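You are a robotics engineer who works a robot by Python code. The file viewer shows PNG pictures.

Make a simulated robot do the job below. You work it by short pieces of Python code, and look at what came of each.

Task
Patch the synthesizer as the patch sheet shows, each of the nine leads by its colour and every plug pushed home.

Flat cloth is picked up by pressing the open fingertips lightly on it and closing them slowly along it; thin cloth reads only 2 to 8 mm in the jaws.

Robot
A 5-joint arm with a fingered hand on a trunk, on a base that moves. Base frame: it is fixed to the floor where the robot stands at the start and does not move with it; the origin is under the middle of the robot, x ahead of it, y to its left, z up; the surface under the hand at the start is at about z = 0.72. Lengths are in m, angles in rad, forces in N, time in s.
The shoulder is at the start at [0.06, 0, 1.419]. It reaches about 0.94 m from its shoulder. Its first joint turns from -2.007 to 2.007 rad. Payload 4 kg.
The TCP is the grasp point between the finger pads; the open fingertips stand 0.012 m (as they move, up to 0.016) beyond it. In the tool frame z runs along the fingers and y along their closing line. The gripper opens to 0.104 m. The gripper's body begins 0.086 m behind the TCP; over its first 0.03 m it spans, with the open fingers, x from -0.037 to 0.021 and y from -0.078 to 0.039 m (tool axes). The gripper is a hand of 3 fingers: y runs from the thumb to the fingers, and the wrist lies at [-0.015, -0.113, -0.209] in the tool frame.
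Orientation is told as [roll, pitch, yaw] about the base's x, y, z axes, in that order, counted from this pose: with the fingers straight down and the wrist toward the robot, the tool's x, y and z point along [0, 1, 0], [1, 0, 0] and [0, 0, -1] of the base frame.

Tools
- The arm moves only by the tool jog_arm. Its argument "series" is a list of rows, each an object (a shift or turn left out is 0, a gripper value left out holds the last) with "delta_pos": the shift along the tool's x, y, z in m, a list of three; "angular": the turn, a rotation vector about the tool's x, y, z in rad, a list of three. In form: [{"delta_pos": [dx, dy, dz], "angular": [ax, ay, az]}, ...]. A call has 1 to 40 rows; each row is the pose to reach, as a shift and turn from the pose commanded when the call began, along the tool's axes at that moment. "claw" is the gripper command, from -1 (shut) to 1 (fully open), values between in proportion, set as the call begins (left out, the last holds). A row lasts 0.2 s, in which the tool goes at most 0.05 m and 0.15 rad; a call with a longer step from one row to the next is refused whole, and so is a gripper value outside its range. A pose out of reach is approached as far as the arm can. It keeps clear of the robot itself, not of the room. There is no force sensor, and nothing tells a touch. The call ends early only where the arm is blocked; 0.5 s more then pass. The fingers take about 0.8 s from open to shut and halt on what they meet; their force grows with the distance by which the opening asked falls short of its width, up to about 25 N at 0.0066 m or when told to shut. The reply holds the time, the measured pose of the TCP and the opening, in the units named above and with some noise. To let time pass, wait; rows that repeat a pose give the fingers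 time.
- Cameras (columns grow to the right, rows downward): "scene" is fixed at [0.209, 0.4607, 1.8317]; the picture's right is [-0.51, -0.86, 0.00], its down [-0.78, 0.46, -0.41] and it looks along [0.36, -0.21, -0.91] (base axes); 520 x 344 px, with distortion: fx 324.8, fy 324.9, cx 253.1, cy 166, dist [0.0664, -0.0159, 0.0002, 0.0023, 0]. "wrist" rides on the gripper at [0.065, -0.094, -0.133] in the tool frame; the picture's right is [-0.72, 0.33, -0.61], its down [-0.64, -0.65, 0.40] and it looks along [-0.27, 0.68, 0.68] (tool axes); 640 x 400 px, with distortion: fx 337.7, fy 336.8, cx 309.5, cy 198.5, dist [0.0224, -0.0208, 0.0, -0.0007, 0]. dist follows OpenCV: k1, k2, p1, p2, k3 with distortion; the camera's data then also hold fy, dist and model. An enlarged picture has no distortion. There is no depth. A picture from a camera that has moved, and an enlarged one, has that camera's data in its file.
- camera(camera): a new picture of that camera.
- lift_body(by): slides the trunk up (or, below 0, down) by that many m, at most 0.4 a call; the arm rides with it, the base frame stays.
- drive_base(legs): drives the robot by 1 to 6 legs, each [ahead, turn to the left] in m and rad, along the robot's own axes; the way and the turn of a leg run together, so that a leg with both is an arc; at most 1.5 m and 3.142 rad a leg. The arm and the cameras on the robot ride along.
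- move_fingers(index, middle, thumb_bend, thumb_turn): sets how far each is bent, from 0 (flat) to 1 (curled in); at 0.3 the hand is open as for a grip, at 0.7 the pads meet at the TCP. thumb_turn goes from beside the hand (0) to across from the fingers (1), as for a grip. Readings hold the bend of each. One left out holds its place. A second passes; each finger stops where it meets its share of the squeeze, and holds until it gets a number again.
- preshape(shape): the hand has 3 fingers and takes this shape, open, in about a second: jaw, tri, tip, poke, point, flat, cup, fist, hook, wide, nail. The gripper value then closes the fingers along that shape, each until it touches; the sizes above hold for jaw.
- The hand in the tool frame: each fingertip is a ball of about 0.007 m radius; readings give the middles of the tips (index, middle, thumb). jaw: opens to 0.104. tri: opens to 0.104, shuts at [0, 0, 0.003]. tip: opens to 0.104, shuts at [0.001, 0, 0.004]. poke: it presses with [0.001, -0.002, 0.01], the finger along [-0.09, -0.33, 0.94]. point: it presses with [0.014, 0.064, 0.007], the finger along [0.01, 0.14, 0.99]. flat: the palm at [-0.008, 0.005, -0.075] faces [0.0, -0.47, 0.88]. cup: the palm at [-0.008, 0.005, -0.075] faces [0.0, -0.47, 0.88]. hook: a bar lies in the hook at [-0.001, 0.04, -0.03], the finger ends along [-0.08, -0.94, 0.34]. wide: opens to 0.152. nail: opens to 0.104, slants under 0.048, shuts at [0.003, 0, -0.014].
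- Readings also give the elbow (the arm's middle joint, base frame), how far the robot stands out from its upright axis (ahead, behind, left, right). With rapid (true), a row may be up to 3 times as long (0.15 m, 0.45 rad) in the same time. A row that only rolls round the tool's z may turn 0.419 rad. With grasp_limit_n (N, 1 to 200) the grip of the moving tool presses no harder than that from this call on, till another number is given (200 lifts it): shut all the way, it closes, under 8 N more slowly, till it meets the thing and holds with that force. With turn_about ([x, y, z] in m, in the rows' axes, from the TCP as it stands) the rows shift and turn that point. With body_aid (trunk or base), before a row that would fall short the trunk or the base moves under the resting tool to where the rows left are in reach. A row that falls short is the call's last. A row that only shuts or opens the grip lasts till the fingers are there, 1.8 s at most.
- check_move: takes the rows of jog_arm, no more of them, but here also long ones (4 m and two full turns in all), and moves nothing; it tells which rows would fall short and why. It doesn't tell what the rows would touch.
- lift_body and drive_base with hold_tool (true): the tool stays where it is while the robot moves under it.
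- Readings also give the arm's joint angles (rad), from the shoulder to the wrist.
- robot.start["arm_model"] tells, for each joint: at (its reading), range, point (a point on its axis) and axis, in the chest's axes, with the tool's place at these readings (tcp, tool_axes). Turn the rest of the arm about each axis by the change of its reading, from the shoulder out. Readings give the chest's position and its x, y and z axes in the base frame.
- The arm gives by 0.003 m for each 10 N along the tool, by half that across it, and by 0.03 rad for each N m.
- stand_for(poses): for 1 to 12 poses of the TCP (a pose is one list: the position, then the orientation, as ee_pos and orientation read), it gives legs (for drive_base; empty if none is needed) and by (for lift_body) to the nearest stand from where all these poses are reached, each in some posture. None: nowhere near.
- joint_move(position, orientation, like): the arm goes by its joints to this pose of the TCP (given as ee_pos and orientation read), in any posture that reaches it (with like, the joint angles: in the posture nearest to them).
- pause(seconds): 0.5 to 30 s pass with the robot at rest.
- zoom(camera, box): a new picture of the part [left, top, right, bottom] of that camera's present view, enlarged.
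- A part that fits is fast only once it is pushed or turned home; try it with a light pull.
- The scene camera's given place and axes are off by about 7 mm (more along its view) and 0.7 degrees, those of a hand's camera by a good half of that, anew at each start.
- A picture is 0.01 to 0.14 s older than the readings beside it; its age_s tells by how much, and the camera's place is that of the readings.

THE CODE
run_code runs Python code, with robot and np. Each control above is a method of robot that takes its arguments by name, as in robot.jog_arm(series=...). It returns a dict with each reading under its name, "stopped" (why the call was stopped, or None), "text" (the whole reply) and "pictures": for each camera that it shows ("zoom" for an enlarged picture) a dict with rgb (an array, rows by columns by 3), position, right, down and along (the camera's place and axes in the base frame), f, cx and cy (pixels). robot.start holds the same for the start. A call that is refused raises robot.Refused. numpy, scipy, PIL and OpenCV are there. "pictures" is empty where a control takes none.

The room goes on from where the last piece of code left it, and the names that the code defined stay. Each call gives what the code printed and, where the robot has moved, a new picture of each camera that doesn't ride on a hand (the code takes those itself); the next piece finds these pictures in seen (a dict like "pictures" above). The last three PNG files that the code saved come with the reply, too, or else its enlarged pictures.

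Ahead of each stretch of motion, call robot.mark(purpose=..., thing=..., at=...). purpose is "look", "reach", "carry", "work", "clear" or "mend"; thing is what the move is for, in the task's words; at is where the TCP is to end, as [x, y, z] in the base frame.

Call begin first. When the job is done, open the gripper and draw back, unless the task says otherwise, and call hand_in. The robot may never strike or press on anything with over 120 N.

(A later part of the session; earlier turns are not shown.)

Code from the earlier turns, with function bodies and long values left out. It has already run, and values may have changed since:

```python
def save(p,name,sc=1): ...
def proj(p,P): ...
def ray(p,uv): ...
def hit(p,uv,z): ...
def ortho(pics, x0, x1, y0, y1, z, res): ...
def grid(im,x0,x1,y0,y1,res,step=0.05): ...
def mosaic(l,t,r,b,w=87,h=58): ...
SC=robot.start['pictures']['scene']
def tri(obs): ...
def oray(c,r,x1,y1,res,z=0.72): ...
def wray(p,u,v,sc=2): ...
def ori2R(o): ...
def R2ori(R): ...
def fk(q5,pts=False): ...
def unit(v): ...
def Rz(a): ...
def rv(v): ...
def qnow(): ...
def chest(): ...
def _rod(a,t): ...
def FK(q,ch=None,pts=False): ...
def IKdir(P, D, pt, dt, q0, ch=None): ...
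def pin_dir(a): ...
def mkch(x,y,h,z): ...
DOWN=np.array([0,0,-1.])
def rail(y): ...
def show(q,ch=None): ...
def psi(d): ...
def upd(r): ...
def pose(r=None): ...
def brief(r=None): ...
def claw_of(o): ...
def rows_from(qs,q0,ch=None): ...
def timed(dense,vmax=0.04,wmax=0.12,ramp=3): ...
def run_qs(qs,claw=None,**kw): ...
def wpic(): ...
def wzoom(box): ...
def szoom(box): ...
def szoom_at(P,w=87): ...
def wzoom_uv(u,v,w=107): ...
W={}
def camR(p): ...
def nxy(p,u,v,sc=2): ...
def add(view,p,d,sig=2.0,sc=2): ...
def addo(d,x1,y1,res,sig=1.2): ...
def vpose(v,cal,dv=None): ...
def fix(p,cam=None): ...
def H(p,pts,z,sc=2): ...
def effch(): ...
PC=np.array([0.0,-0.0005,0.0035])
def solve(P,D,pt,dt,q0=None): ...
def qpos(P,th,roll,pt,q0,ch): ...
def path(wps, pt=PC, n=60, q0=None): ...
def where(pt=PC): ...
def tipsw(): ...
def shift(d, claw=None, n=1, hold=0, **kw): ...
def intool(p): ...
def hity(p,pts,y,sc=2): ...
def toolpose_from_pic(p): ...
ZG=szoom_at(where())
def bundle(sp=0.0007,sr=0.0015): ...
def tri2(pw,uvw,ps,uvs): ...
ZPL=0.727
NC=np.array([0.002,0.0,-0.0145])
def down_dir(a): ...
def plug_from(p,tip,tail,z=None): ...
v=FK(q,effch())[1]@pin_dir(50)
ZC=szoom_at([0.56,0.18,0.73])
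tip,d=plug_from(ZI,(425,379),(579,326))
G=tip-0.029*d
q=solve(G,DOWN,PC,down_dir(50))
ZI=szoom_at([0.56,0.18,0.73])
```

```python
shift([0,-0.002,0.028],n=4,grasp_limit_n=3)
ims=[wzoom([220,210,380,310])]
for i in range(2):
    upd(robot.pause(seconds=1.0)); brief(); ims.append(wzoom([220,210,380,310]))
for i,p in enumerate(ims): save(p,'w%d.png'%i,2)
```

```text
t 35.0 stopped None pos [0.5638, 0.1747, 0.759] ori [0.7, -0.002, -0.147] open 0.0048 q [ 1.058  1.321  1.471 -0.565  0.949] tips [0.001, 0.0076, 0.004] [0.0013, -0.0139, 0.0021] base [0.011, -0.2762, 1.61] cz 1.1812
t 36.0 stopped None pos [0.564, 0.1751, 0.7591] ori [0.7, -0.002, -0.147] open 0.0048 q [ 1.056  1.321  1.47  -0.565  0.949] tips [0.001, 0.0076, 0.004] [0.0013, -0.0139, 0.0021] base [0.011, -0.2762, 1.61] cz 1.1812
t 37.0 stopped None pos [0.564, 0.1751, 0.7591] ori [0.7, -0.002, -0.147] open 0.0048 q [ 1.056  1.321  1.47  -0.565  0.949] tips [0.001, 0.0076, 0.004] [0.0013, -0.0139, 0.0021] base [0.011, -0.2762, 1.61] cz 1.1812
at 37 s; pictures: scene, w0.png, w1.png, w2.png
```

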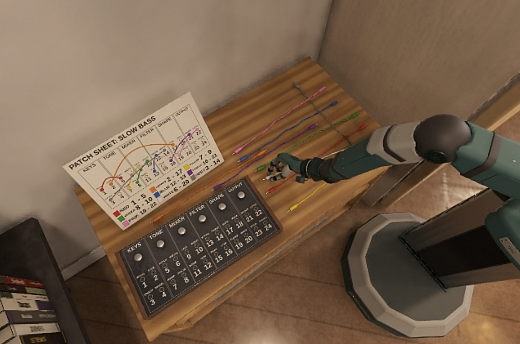

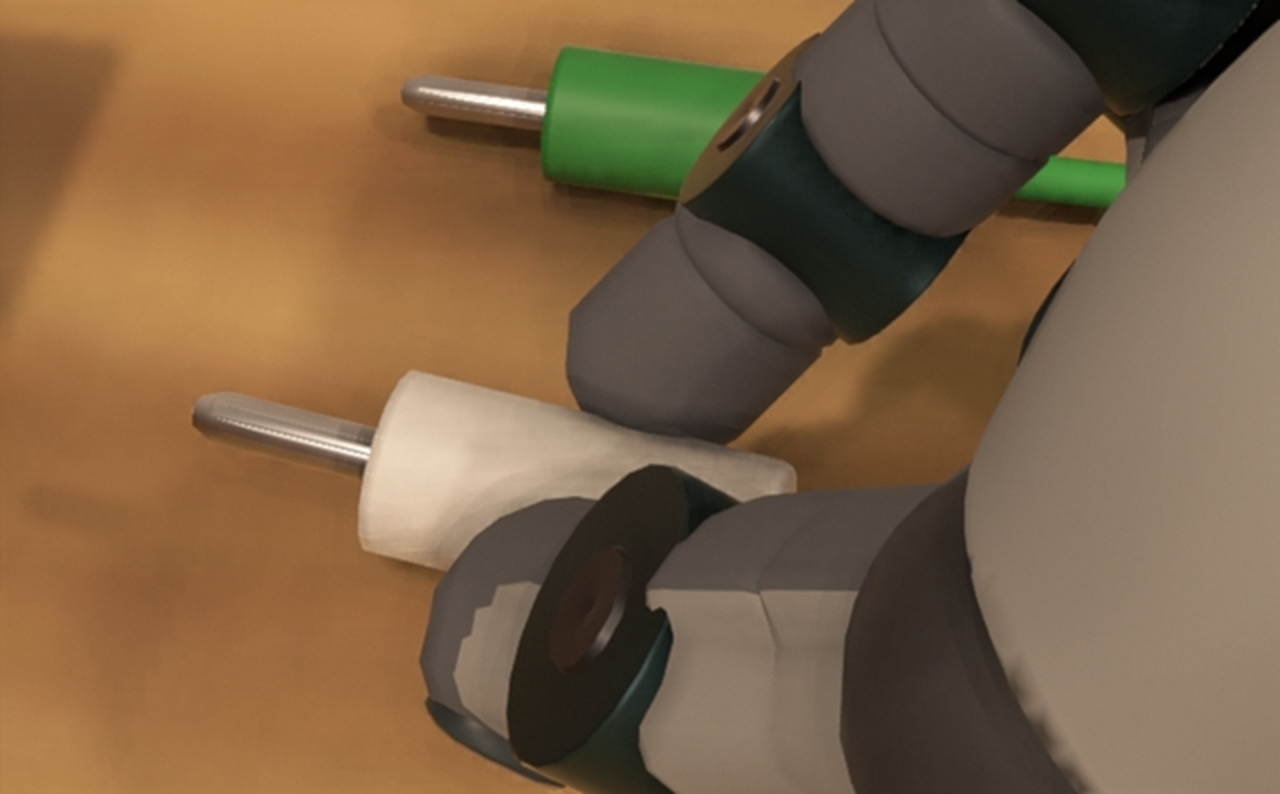

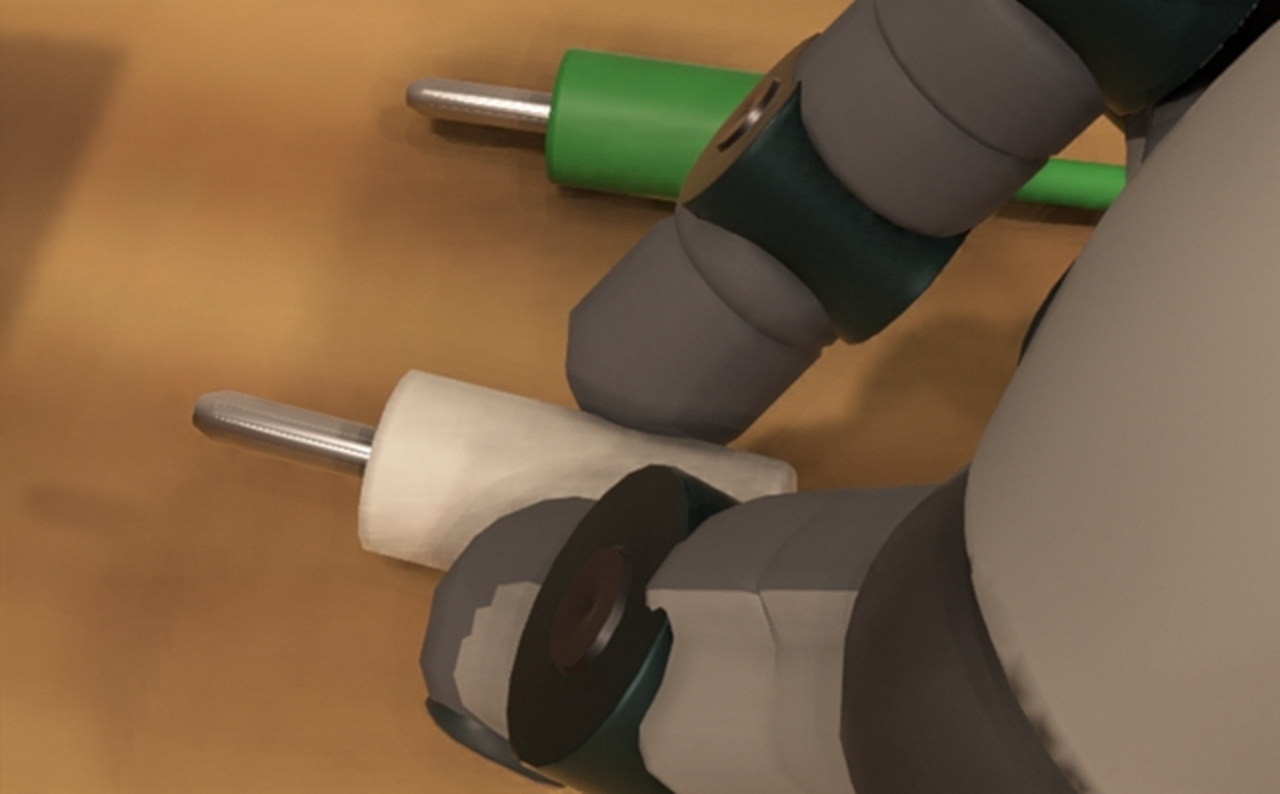

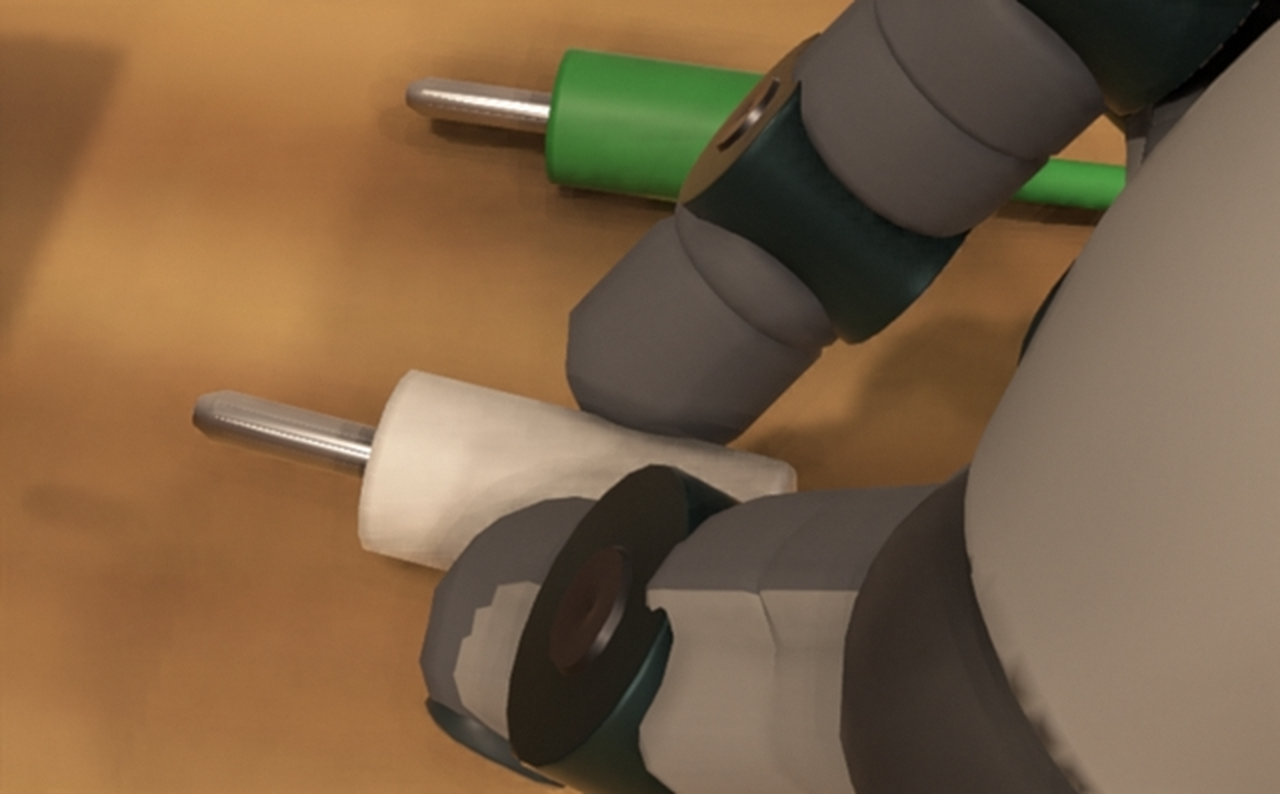

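```python
def plug_tool(tipw,frontw,pw,tips,fronts,ps):
    A,e1=tri2(pw,tipw,ps,tips); B,e2=tri2(pw,frontw,ps,fronts); pm,Rm=toolpose_from_pic(pw)
    a=Rm.T@(A-pm); d=unit(Rm.T@(A-B)); print('tip',np.round(a,4),'dir',np.round(d,3),'a',np.degrees(np.arctan2(d[0],d[2])),'len',np.linalg.norm(A-B),e1,e2); return a,d
ZI=szoom_at(where()); save(ZI,'z0.png',2)
q0=qnow(); P0=where()
qd=solve([0.50,0.19,0.90],DOWN,PC,pin_dir(52),q0=np.array([0.9,1.2,1.6,-0.8,-1.1])); print(show(qd))
qs=timed(path([(P0+[-0.005,-0.003,0.04],q0[1:4].sum(),q0[4]-0.1),qd],n=40),vmax=0.025,wmax=0.11); print(len(qs))
run_qs(qs,grasp_limit_n=5)
save(wzoom([220,210,380,310]),'w1.png',2)
save(szoom([230,110,400,222]),'z1.png',2)
```

```text
q [ 0.88   0.896  1.903 -0.715 -1.131] tcp [0.496 0.191 0.902] x [-0.615  0.017 -0.788] y [0.027 1.    0.   ] z [ 0.788 -0.021 -0.616] elbow [ 0.224 -0.022  1.364] wrist [0.338 0.081 1.042] cam [0.349 0.1   0.932]
23
t 42.0 stopped None pos [0.4968, 0.1912, 0.9005] ori [-0.906, 0.0, 1.546] open 0.0003 q [ 0.88   0.899  1.899 -0.714 -1.131] tips [0.0014, 0.0033, 0.0046] [-0.0006, -0.0076, 0.0029] base [0.011, -0.2762, 1.61] cz 1.1812
at 42 s; pictures: scene, z0.png, w1.png, z1.png
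```

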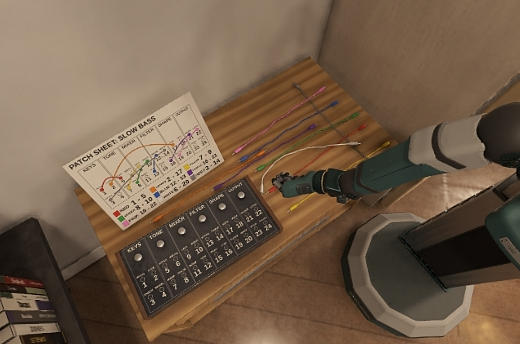

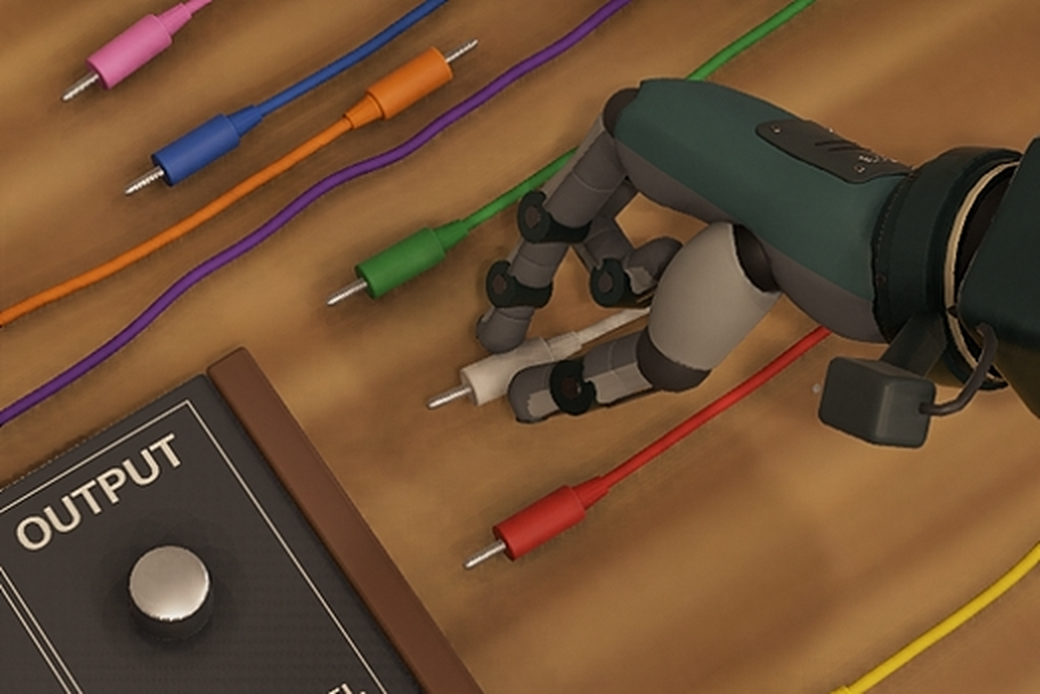

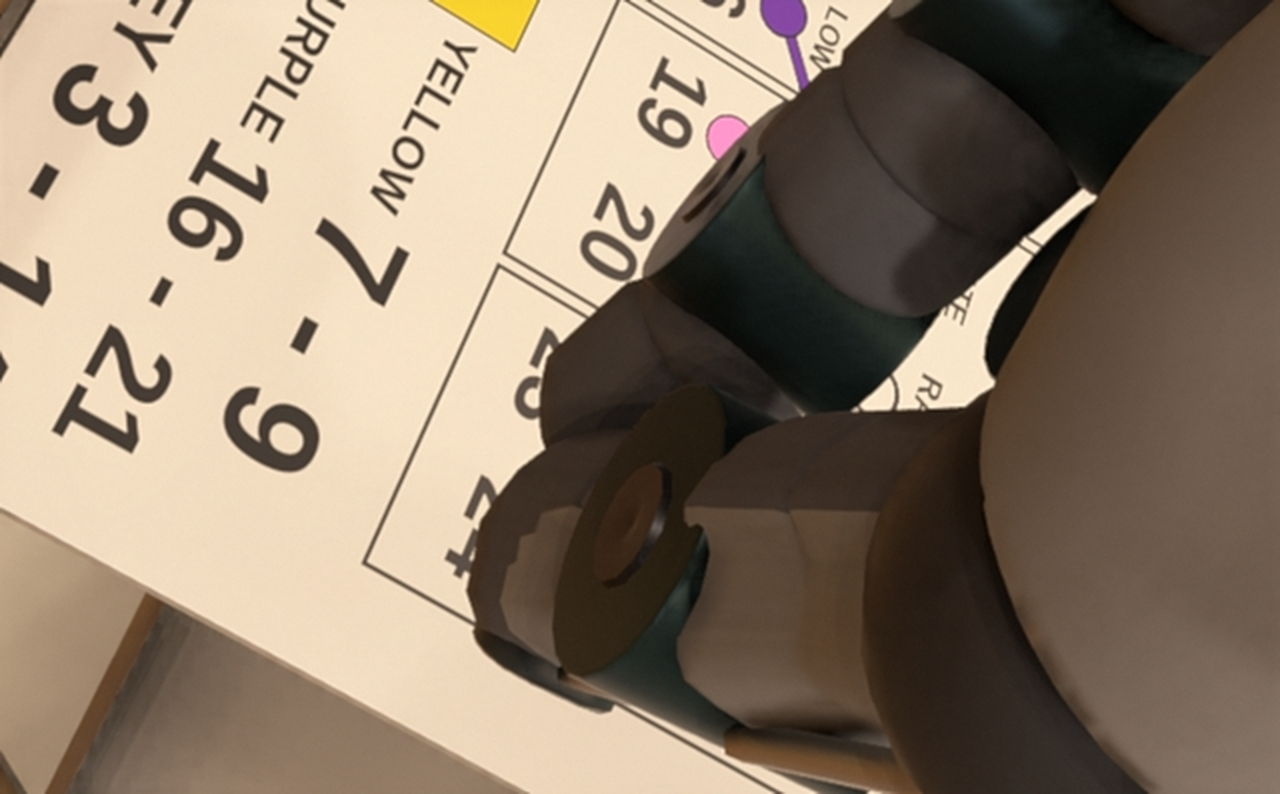

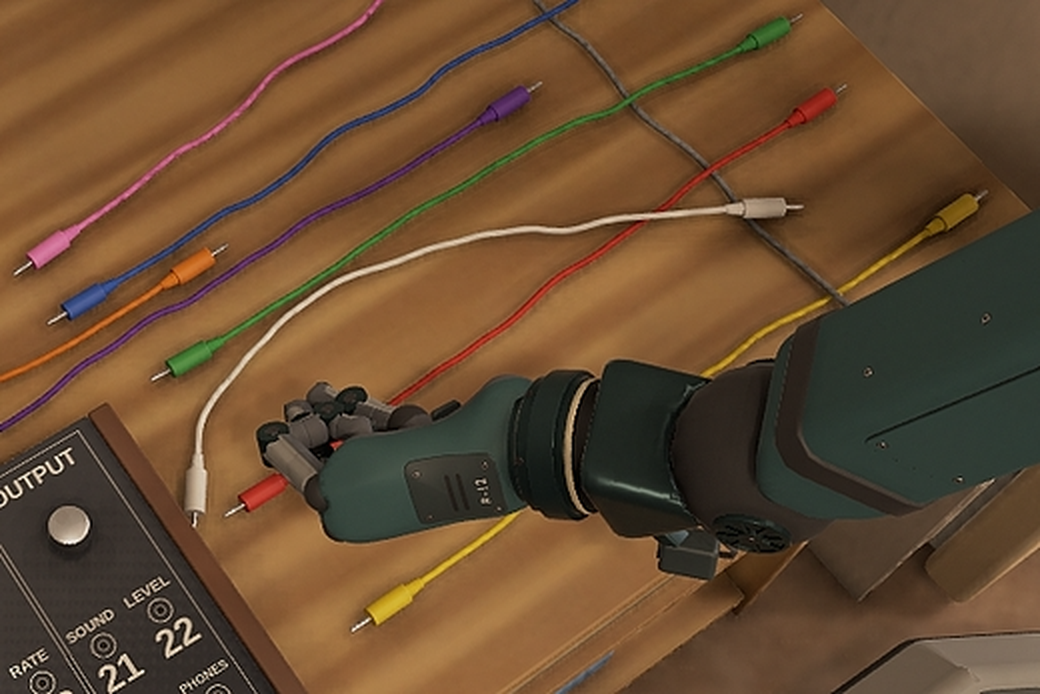

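```python
pw=ims[2]; pm,Rm=toolpose_from_pic(pw)
pts={}
for n,a,b in [('idx',(660,360),(497,330)),('th',(535,612),(532,397)),('tip',(193,412),(427,405)),('front',(386,460),(468,387))]:
    P,e=tri2(pw,a,ZI,b); pts[n]=Rm.T@(P-pm); print(n,np.round(P,4),np.round(pts[n],4),round(e,4))
P=tri2(pw,(193,412),ZI,(427,405))[0]
# axis = intersection of the two image planes
def plane(p,a,b):
    o,d1=wray(fix(p),*a); o,d2=wray(fix(p),*b); return o,unit(np.cross(d1,d2))
o1,n1=plane(pw,(193,412),(386,460)); o2,n2=plane(ZI,(427,405),(579,338)); d=unit(np.cross(n1,n2)); d*=np.sign(d[1]); print('dir',d,Rm.T@d)
dt=Rm.T@d
for n in ('idx','th'):
    v=pts[n]-pts['tip']; al=v@dt; pr=v-al*dt; print(n,'along',al,'perp',np.round(pr,4),np.linalg.norm(pr),'world',np.round(Rm@pr,4))
save(szoom_at([0.52,0.2,0.73]),'z1.png',2)
save(wpic(),'w1.png',2)
```

```text
idx [0.5731 0.1782 0.7556] [0.0004 0.0106 0.0062] 0.0006
th [0.5485 0.1815 0.761 ] [ 0.0036 -0.0142  0.0019] 0.0003
tip [0.5637 0.2083 0.7547] [ 0.0215 -0.0032  0.0253] 0.0005
front [0.5625 0.1947 0.7543] [ 0.0109 -0.0023  0.0168] 0.0004
dir [ 0.1049817   0.99435931 -0.01511331] [ 0.75280137 -0.04315299  0.65683173]
idx along -0.029016409316222264 perp [0.0007 0.0125 0.    ] 0.012533137443409708 world [ 0.0125 -0.0013  0.0005]
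th along -0.028352641779642872 perp [ 0.0035 -0.0122 -0.0048] 0.013559109634162752 world [-0.0122  0.0014  0.0058]
at 42 s; pictures: z1.png, w1.png
```

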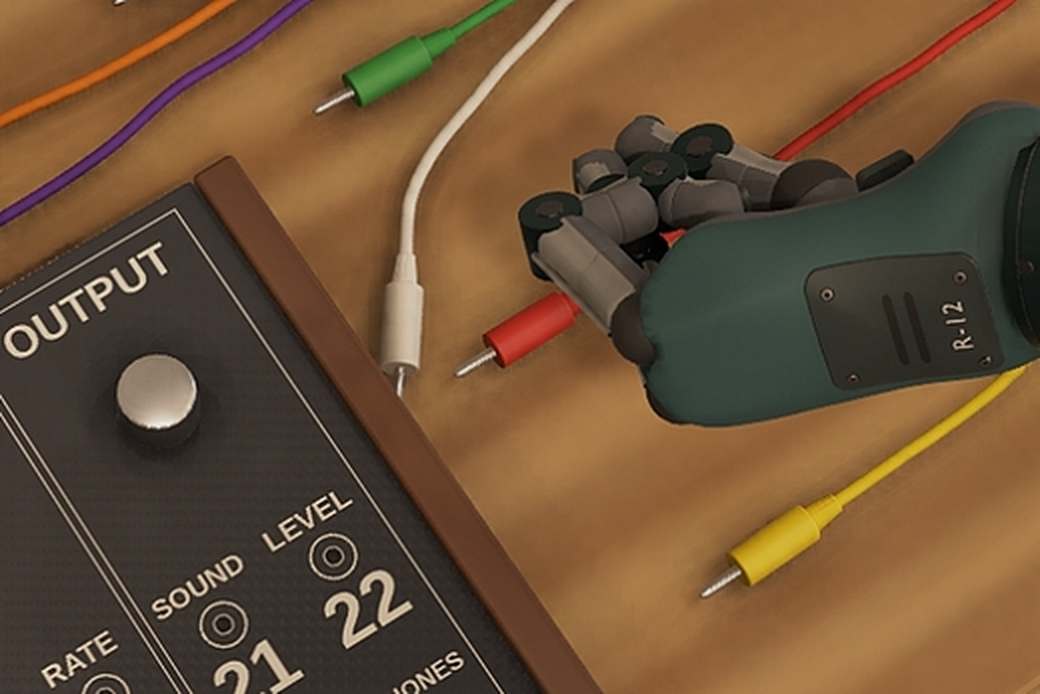

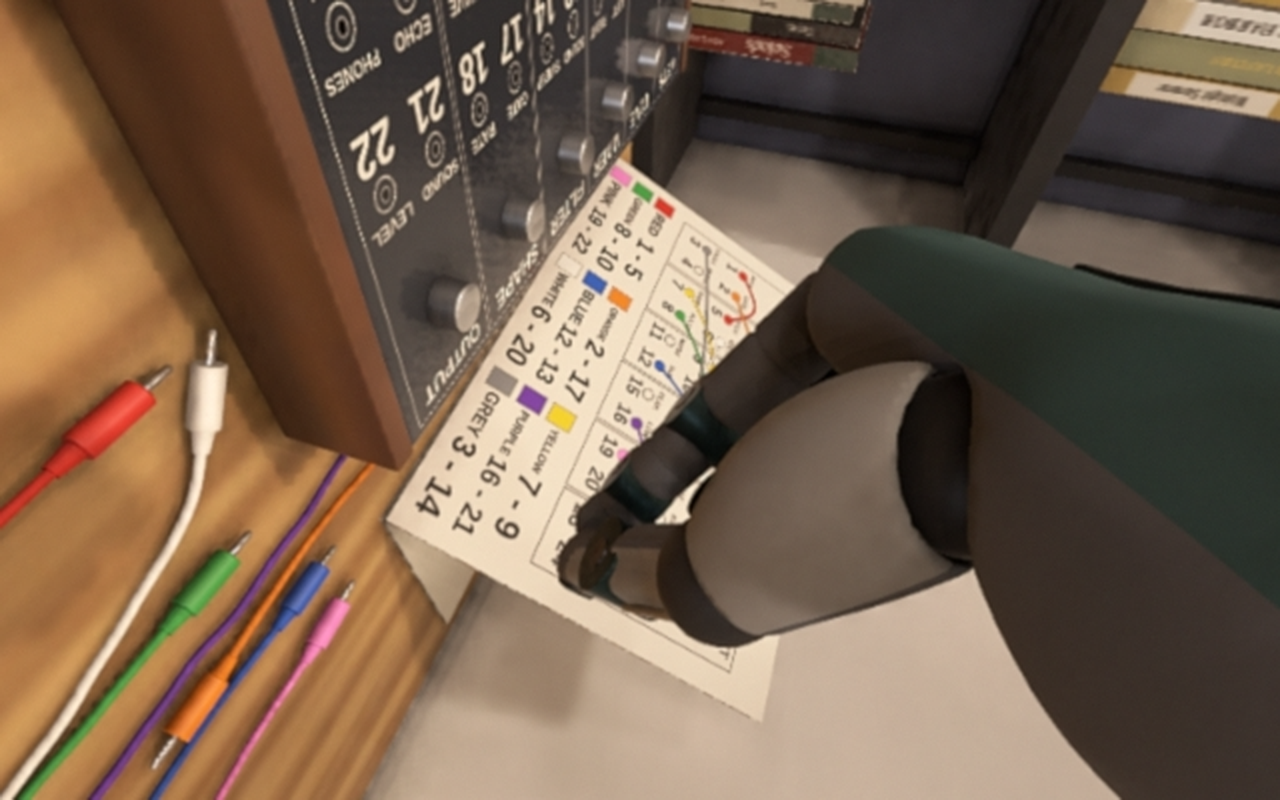

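```python
def top_view(x0,x1,y0,y1,z=None,res=0.0005,step=0.05,name='o0.png'):
    z=ZPL if z is None else z
    uv=proj(SC,[[x,y,z] for x in (x0,x1) for y in (y0,y1)]); l,t=uv.min(0)-3; r_,b=uv.max(0)+3
    w=87 if res<0.0007 else 174; h=round(w*344/520); ps=[]
    nx=max(1,int(np.ceil((r_-l-w)/(w-8)))+1); ny=max(1,int(np.ceil((b-t-h)/(h-6)))+1)
    for u in (np.linspace(l,r_-w,nx) if nx>1 else [(l+r_-w)/2]):
        for v in (np.linspace(t,b-h,ny) if ny>1 else [(t+b-h)/2]):
            u=np.clip(u,0,520-w);v=np.clip(v,0,344-h)
            c=hit(SC,[[u,v],[u+w,v],[u,v+h],[u+w,v+h]],z)
            if c[:,0].max()<x0 or c[:,0].min()>x1 or c[:,1].max()<y0 or c[:,1].min()>y1: continue
            ps.append(fix(szoom([u,v,int(u)+w,int(v)+h]),'S'))
    im=ortho(ps,x0,x1,y0,y1,z,res); save(grid(im,x0,x1,y0,y1,res,step),name)
    TV.update(x1=x1,y1=y1,res=res,z=z,ps=ps,im=im); return im
TV={}
def tvp(c,r): return np.array([TV['x1']-r*TV['res'],TV['y1']-c*TV['res'],TV['z']])
top_view(0.36,0.86,-0.33,0.30,res=0.0005);
```

```text
at 42 s; pictures: o0.png
```

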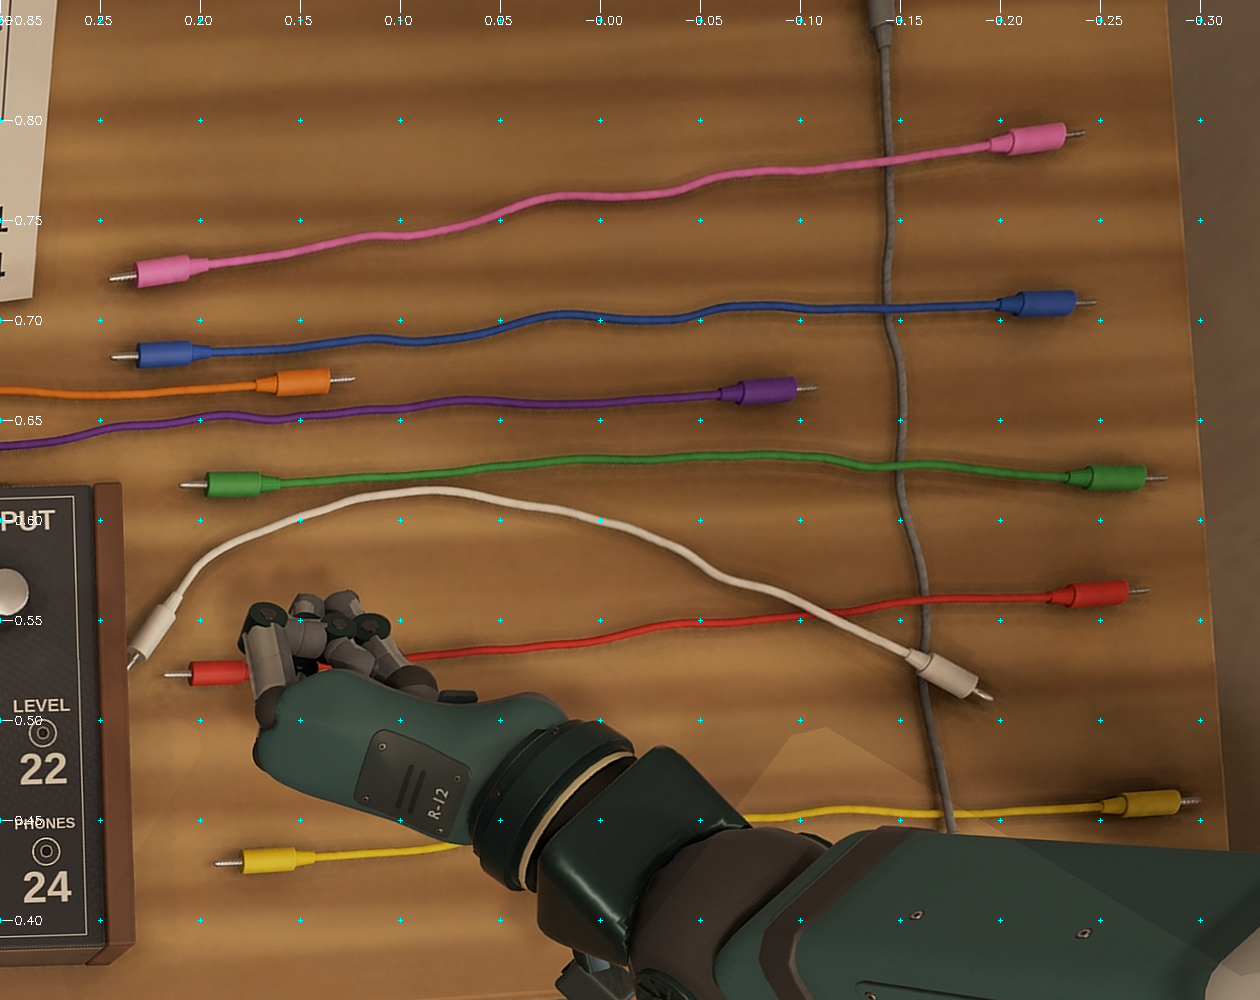

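```python
tip=tvp(214,864); d=unit(tip-tvp(315,857)); print(tip,np.degrees(np.arctan2(d[1],d[0])))
G=tip-0.030*d; G[2]=0.7275
robot.mark(purpose='reach',thing='yellow lead, first plug',at=[float(v) for v in G])
upd(robot.preshape(shape='nail'))
QP=np.array([1.0,1.4,1.4,-0.55,0.95])
def hand_psi(q,a): v=FK(q,effch())[1]@pin_dir(a); return np.degrees(np.arctan2(v[1],v[0]))
for a in (45,50,55):
    q=solve(G,DOWN,NC,down_dir(a),QP); print(a,hand_psi(q,a),show(q,effch()))
q=solve(G+[0,0,0.03],DOWN,NC,down_dir(52),QP)
qm=solve(G+[0,-0.005,0.09],DOWN,NC,down_dir(52),QP); qm[4]-=0.4
run_qs(timed(path([qm,q],pt=NC,n=40),vmax=0.04,wmax=0.14),claw=claw_of(0.024),grasp_limit_n=20)
print(np.round(where(NC),4))
W['l']=wzoom([200,190,414,324]); save(W['l'],'w1.png',2)
ZI=szoom_at(G); save(ZI,'z1.png',2)
```

```text
[0.428 0.193 0.727] 93.96465472285612
45 85.67125328144479 q [ 0.939  1.384  1.752 -0.966  1.028] tcp [0.431 0.172 0.716] x [0.053 0.705 0.707] y [ 0.997 -0.075  0.   ] z [ 0.053  0.705 -0.707] elbow [ 0.275 -0.002  1.208] wrist [0.306 0.022 0.853] cam [0.333 0.131 0.856]
50 88.39200542118601 q [ 0.939  1.35   1.756 -0.879  0.948] tcp [0.43  0.171 0.715] x [0.021 0.766 0.643] y [ 1.    -0.028  0.   ] z [ 0.018  0.643 -0.766] elbow [ 0.275 -0.003  1.219] wrist [0.313 0.028 0.866] cam [0.335 0.138 0.859]
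55 91.60993509229301 q [ 0.938  1.321  1.754 -0.793  0.86 ] tcp [0.43  0.17  0.714] x [-0.023  0.819  0.574] y [ 1.     0.028 -0.   ] z [-0.016  0.573 -0.819] elbow [ 0.274 -0.004  1.229] wrist [0.32  0.034 0.877] cam [0.337 0.144 0.861]
t 47.5 stopped None pos [0.4309, 0.171, 0.7449] ori [0.666, 0.0, -0.009] open 0.024 q [ 0.939  1.255  1.826 -0.829  0.915] tips [0.0021, 0.0195, -0.0143] [0.0019, -0.0186, -0.0144] base [0.011, -0.2762, 1.61] cz 1.1812
[0.4308 0.1636 0.7575]
at 47 s; pictures: scene, w1.png, z1.png
```

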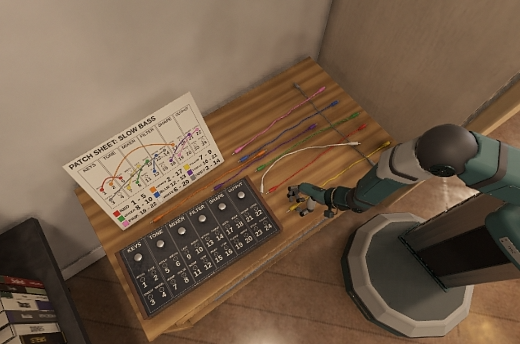

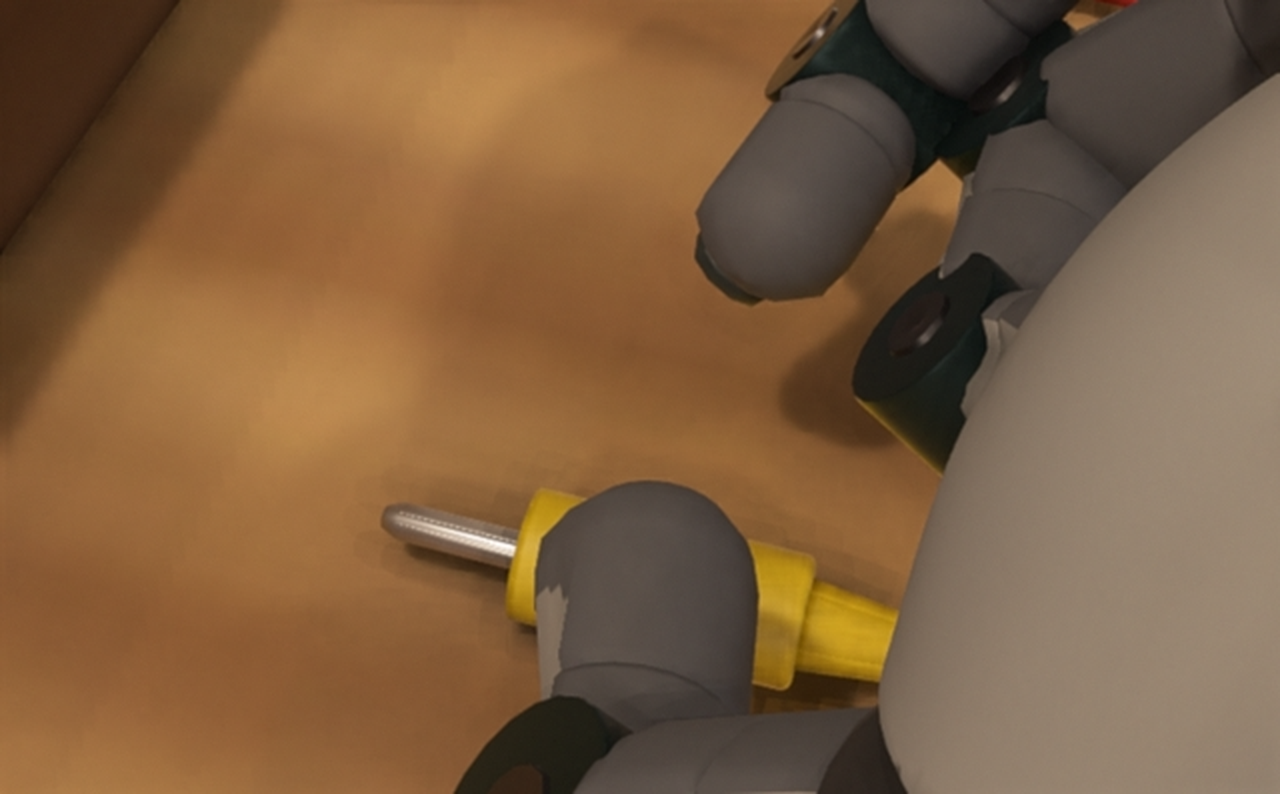

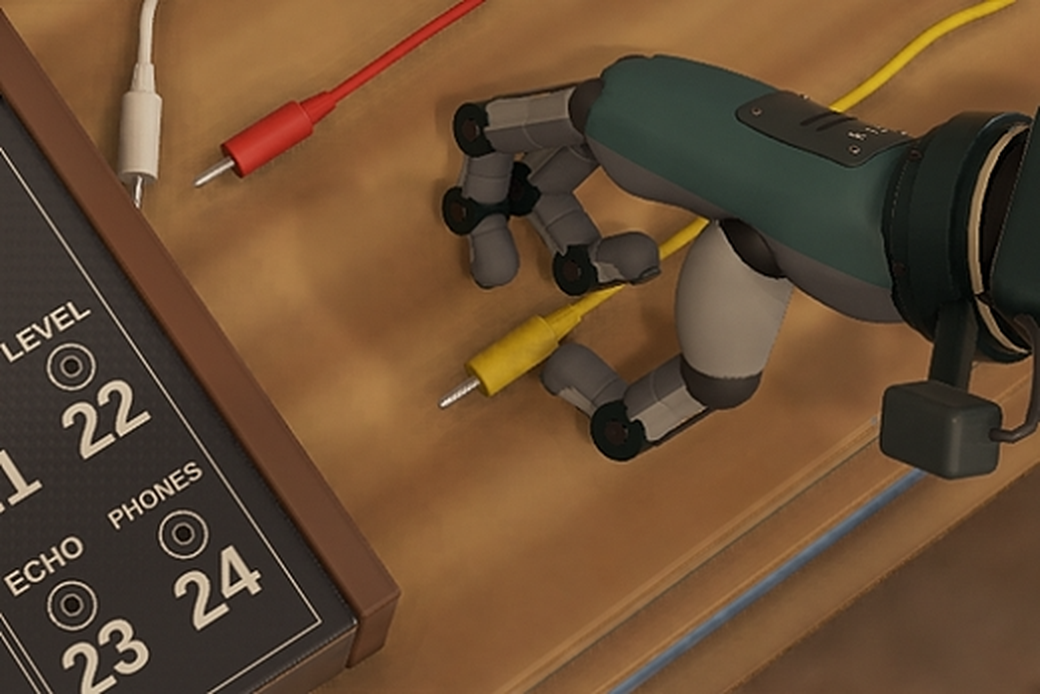

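```python
G=tip-0.031*d; G[2]=0.7275
q=solve(G,DOWN,NC,down_dir(52),QP)
run_qs(timed(path([q],pt=NC,n=8),vmax=0.012)); print(np.round(where(NC),4),np.round(G,4))
save(wzoom([230,200,390,300]),'w0.png',2)
upd(robot.jog_arm(series=[{}],claw=-1,grasp_limit_n=5)); brief(); print(np.round(where(NC),4))
save(wzoom([230,200,390,300]),'w1.png',2)
robot.mark(purpose='carry',thing='yellow lead, first plug',at=[0.4136,0.6197,0.80])
shift([0,-0.002,0.028],n=4)
PW=wzoom([230,200,390,300]); save(PW,'w2.png',2); ZI=szoom_at(where(NC))
```

```text
t 48.7 stopped None pos [0.4308, 0.1687, 0.7155] ori [0.662, -0.001, -0.009] open 0.024 q [ 0.942  1.337  1.761 -0.848  0.913] tips [0.0021, 0.0195, -0.0143] [0.0019, -0.0186, -0.0144] base [0.011, -0.2762, 1.61] cz 1.1812
[0.4307 0.1614 0.7282] [0.4301 0.1621 0.7275]
t 50.2 stopped None pos [0.4298, 0.1683, 0.7156] ori [0.662, -0.001, -0.007] open 0.0082 q [ 0.941  1.339  1.761 -0.848  0.913] tips [0.0023, 0.0103, -0.0138] [0.0019, -0.0138, -0.0142] base [0.011, -0.2762, 1.61] cz 1.1812
[0.4297 0.161  0.7283]
t 51.5 stopped None pos [0.4301, 0.1662, 0.742] ori [0.663, 0.0, -0.011] open 0.0072 q [ 0.944  1.26   1.829 -0.838  0.911] tips [0.0028, 0.0093, -0.014] [0.0016, -0.0131, -0.0151] base [0.011, -0.2762, 1.61] cz 1.1812
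at 52 s; pictures: scene, w0.png, w1.png, w2.png
```

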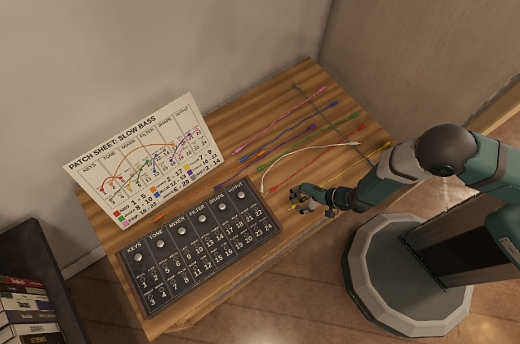

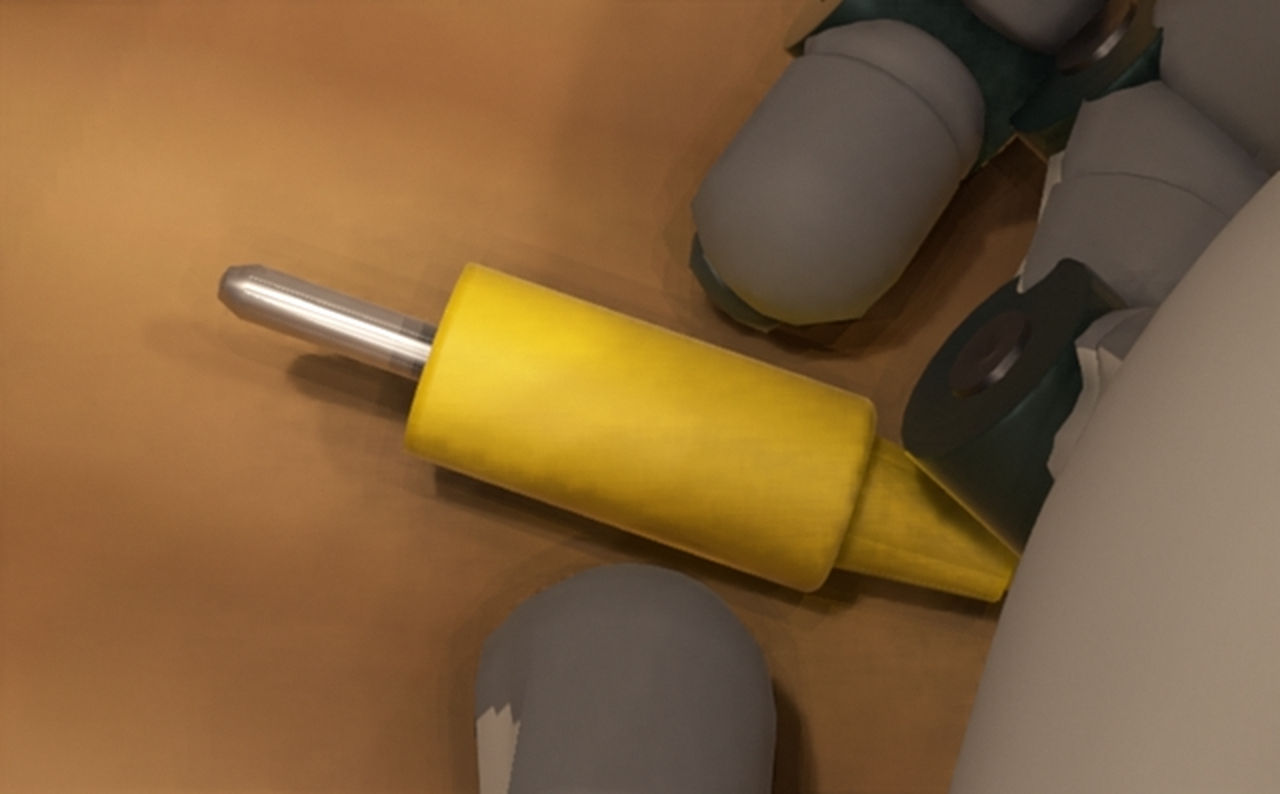

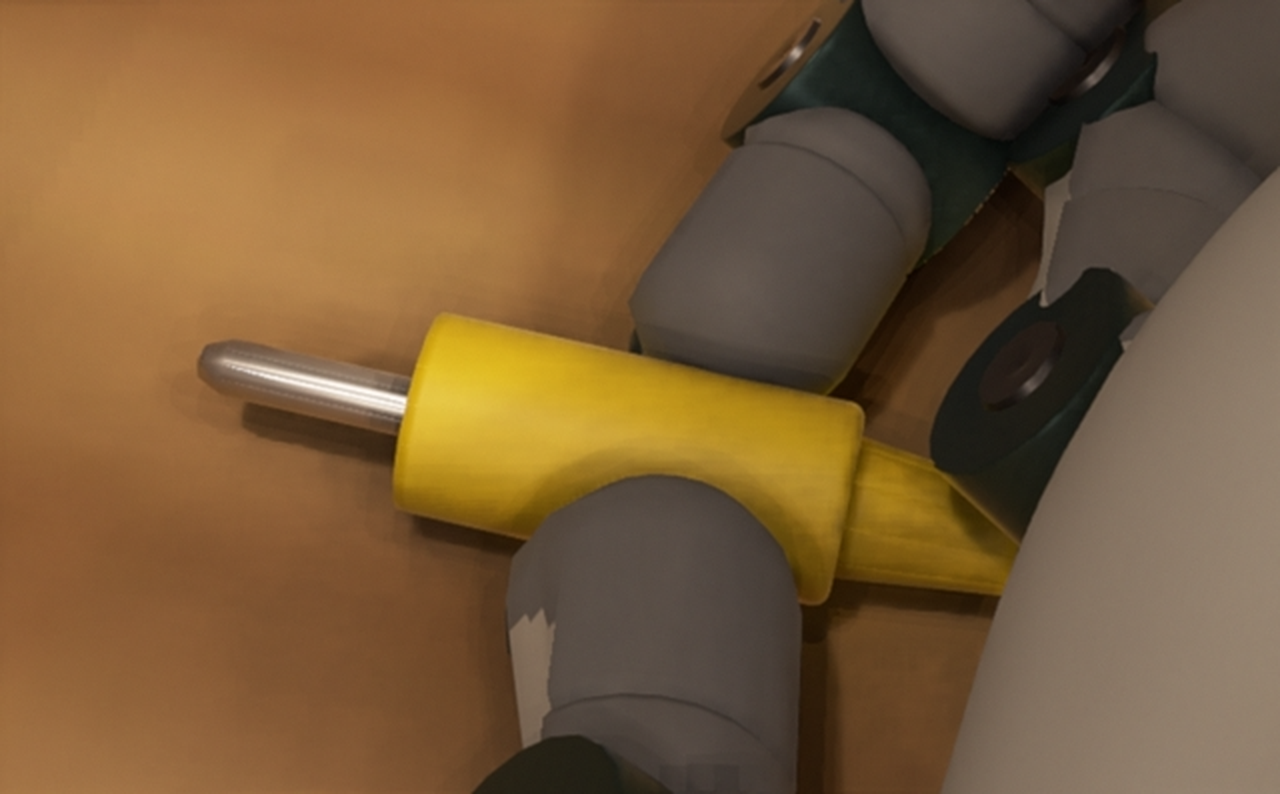

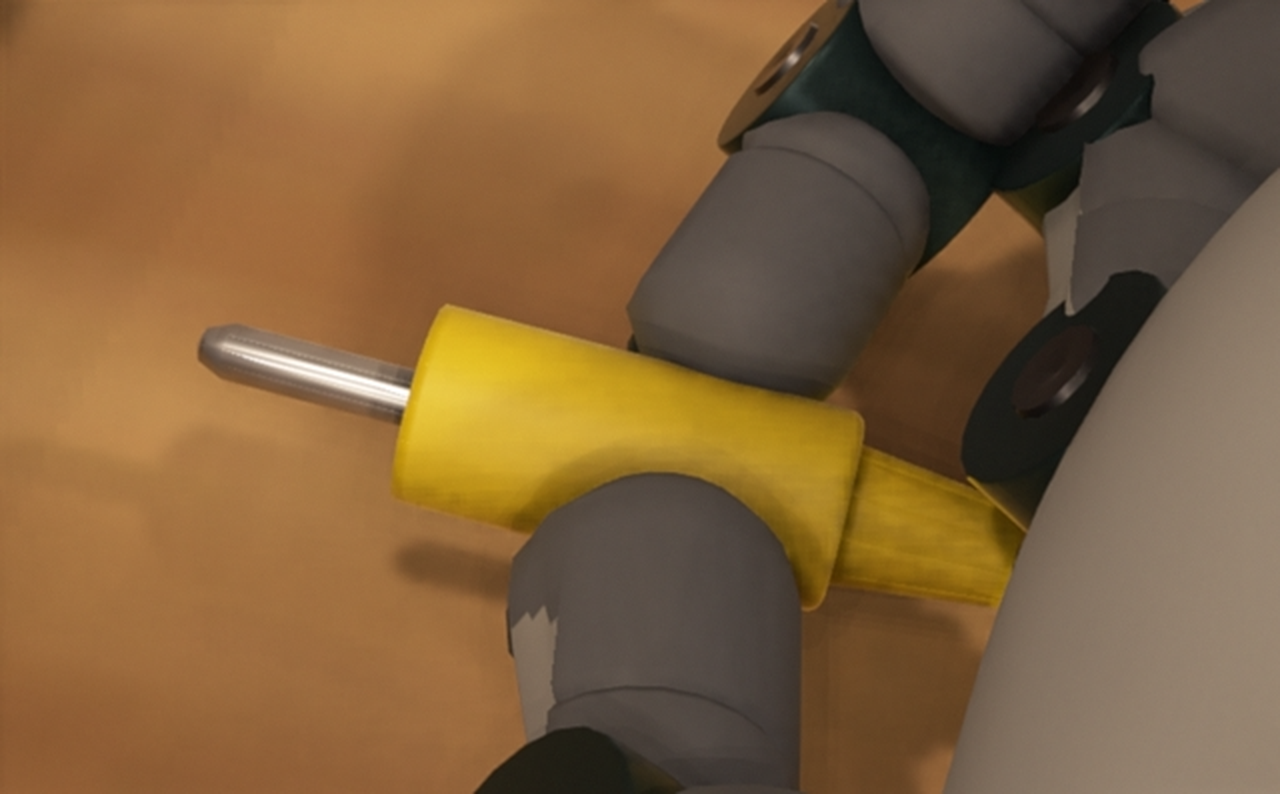

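```python
q0=qnow(); P0=where(NC)
qd=solve([0.43,0.17,0.86],DOWN,NC,pin_dir(54),q0=np.array([0.9,1.2,1.6,-0.8,-1.1])); print(show(qd))
full=timed(path([(P0+[0,-0.003,0.04],q0[1:4].sum(),q0[4]-0.15),qd],pt=NC,n=40),vmax=0.025,wmax=0.11); print(len(full),np.round(full[:,4],2))
run_qs(full[:10])
save(wzoom([230,200,390,300]),'w0.png',2)
save(szoom([250,130,400,229]),'z1.png',2)
save(wpic(),'w1.png',2)
```

```text
q [ 0.842  0.993  2.025 -0.959 -1.161] tcp [0.443 0.171 0.853] x [-0.586 -0.016 -0.81 ] y [-0.025  1.    -0.002] z [ 0.81   0.019 -0.586] elbow [ 0.228 -0.003  1.335] wrist [0.286 0.053 0.988] cam [0.3   0.073 0.878]
22 [ 0.89  0.83  0.73  0.62  0.52  0.41  0.3   0.2   0.09 -0.01 -0.12 -0.22
 -0.33 -0.43 -0.54 -0.64 -0.74 -0.85 -0.95 -1.06 -1.13 -1.16]
t 54.1 stopped None pos [0.4352, 0.1582, 0.8299] ori [-0.007, -0.294, 0.703] open 0.0057 q [ 0.922  0.974  2.002 -0.773 -0.009] tips [0.0046, 0.0093, -0.0132] [0.0016, -0.0131, -0.0151] base [0.011, -0.2762, 1.61] cz 1.1812
at 55 s; pictures: scene, w0.png, z1.png, w1.png
```

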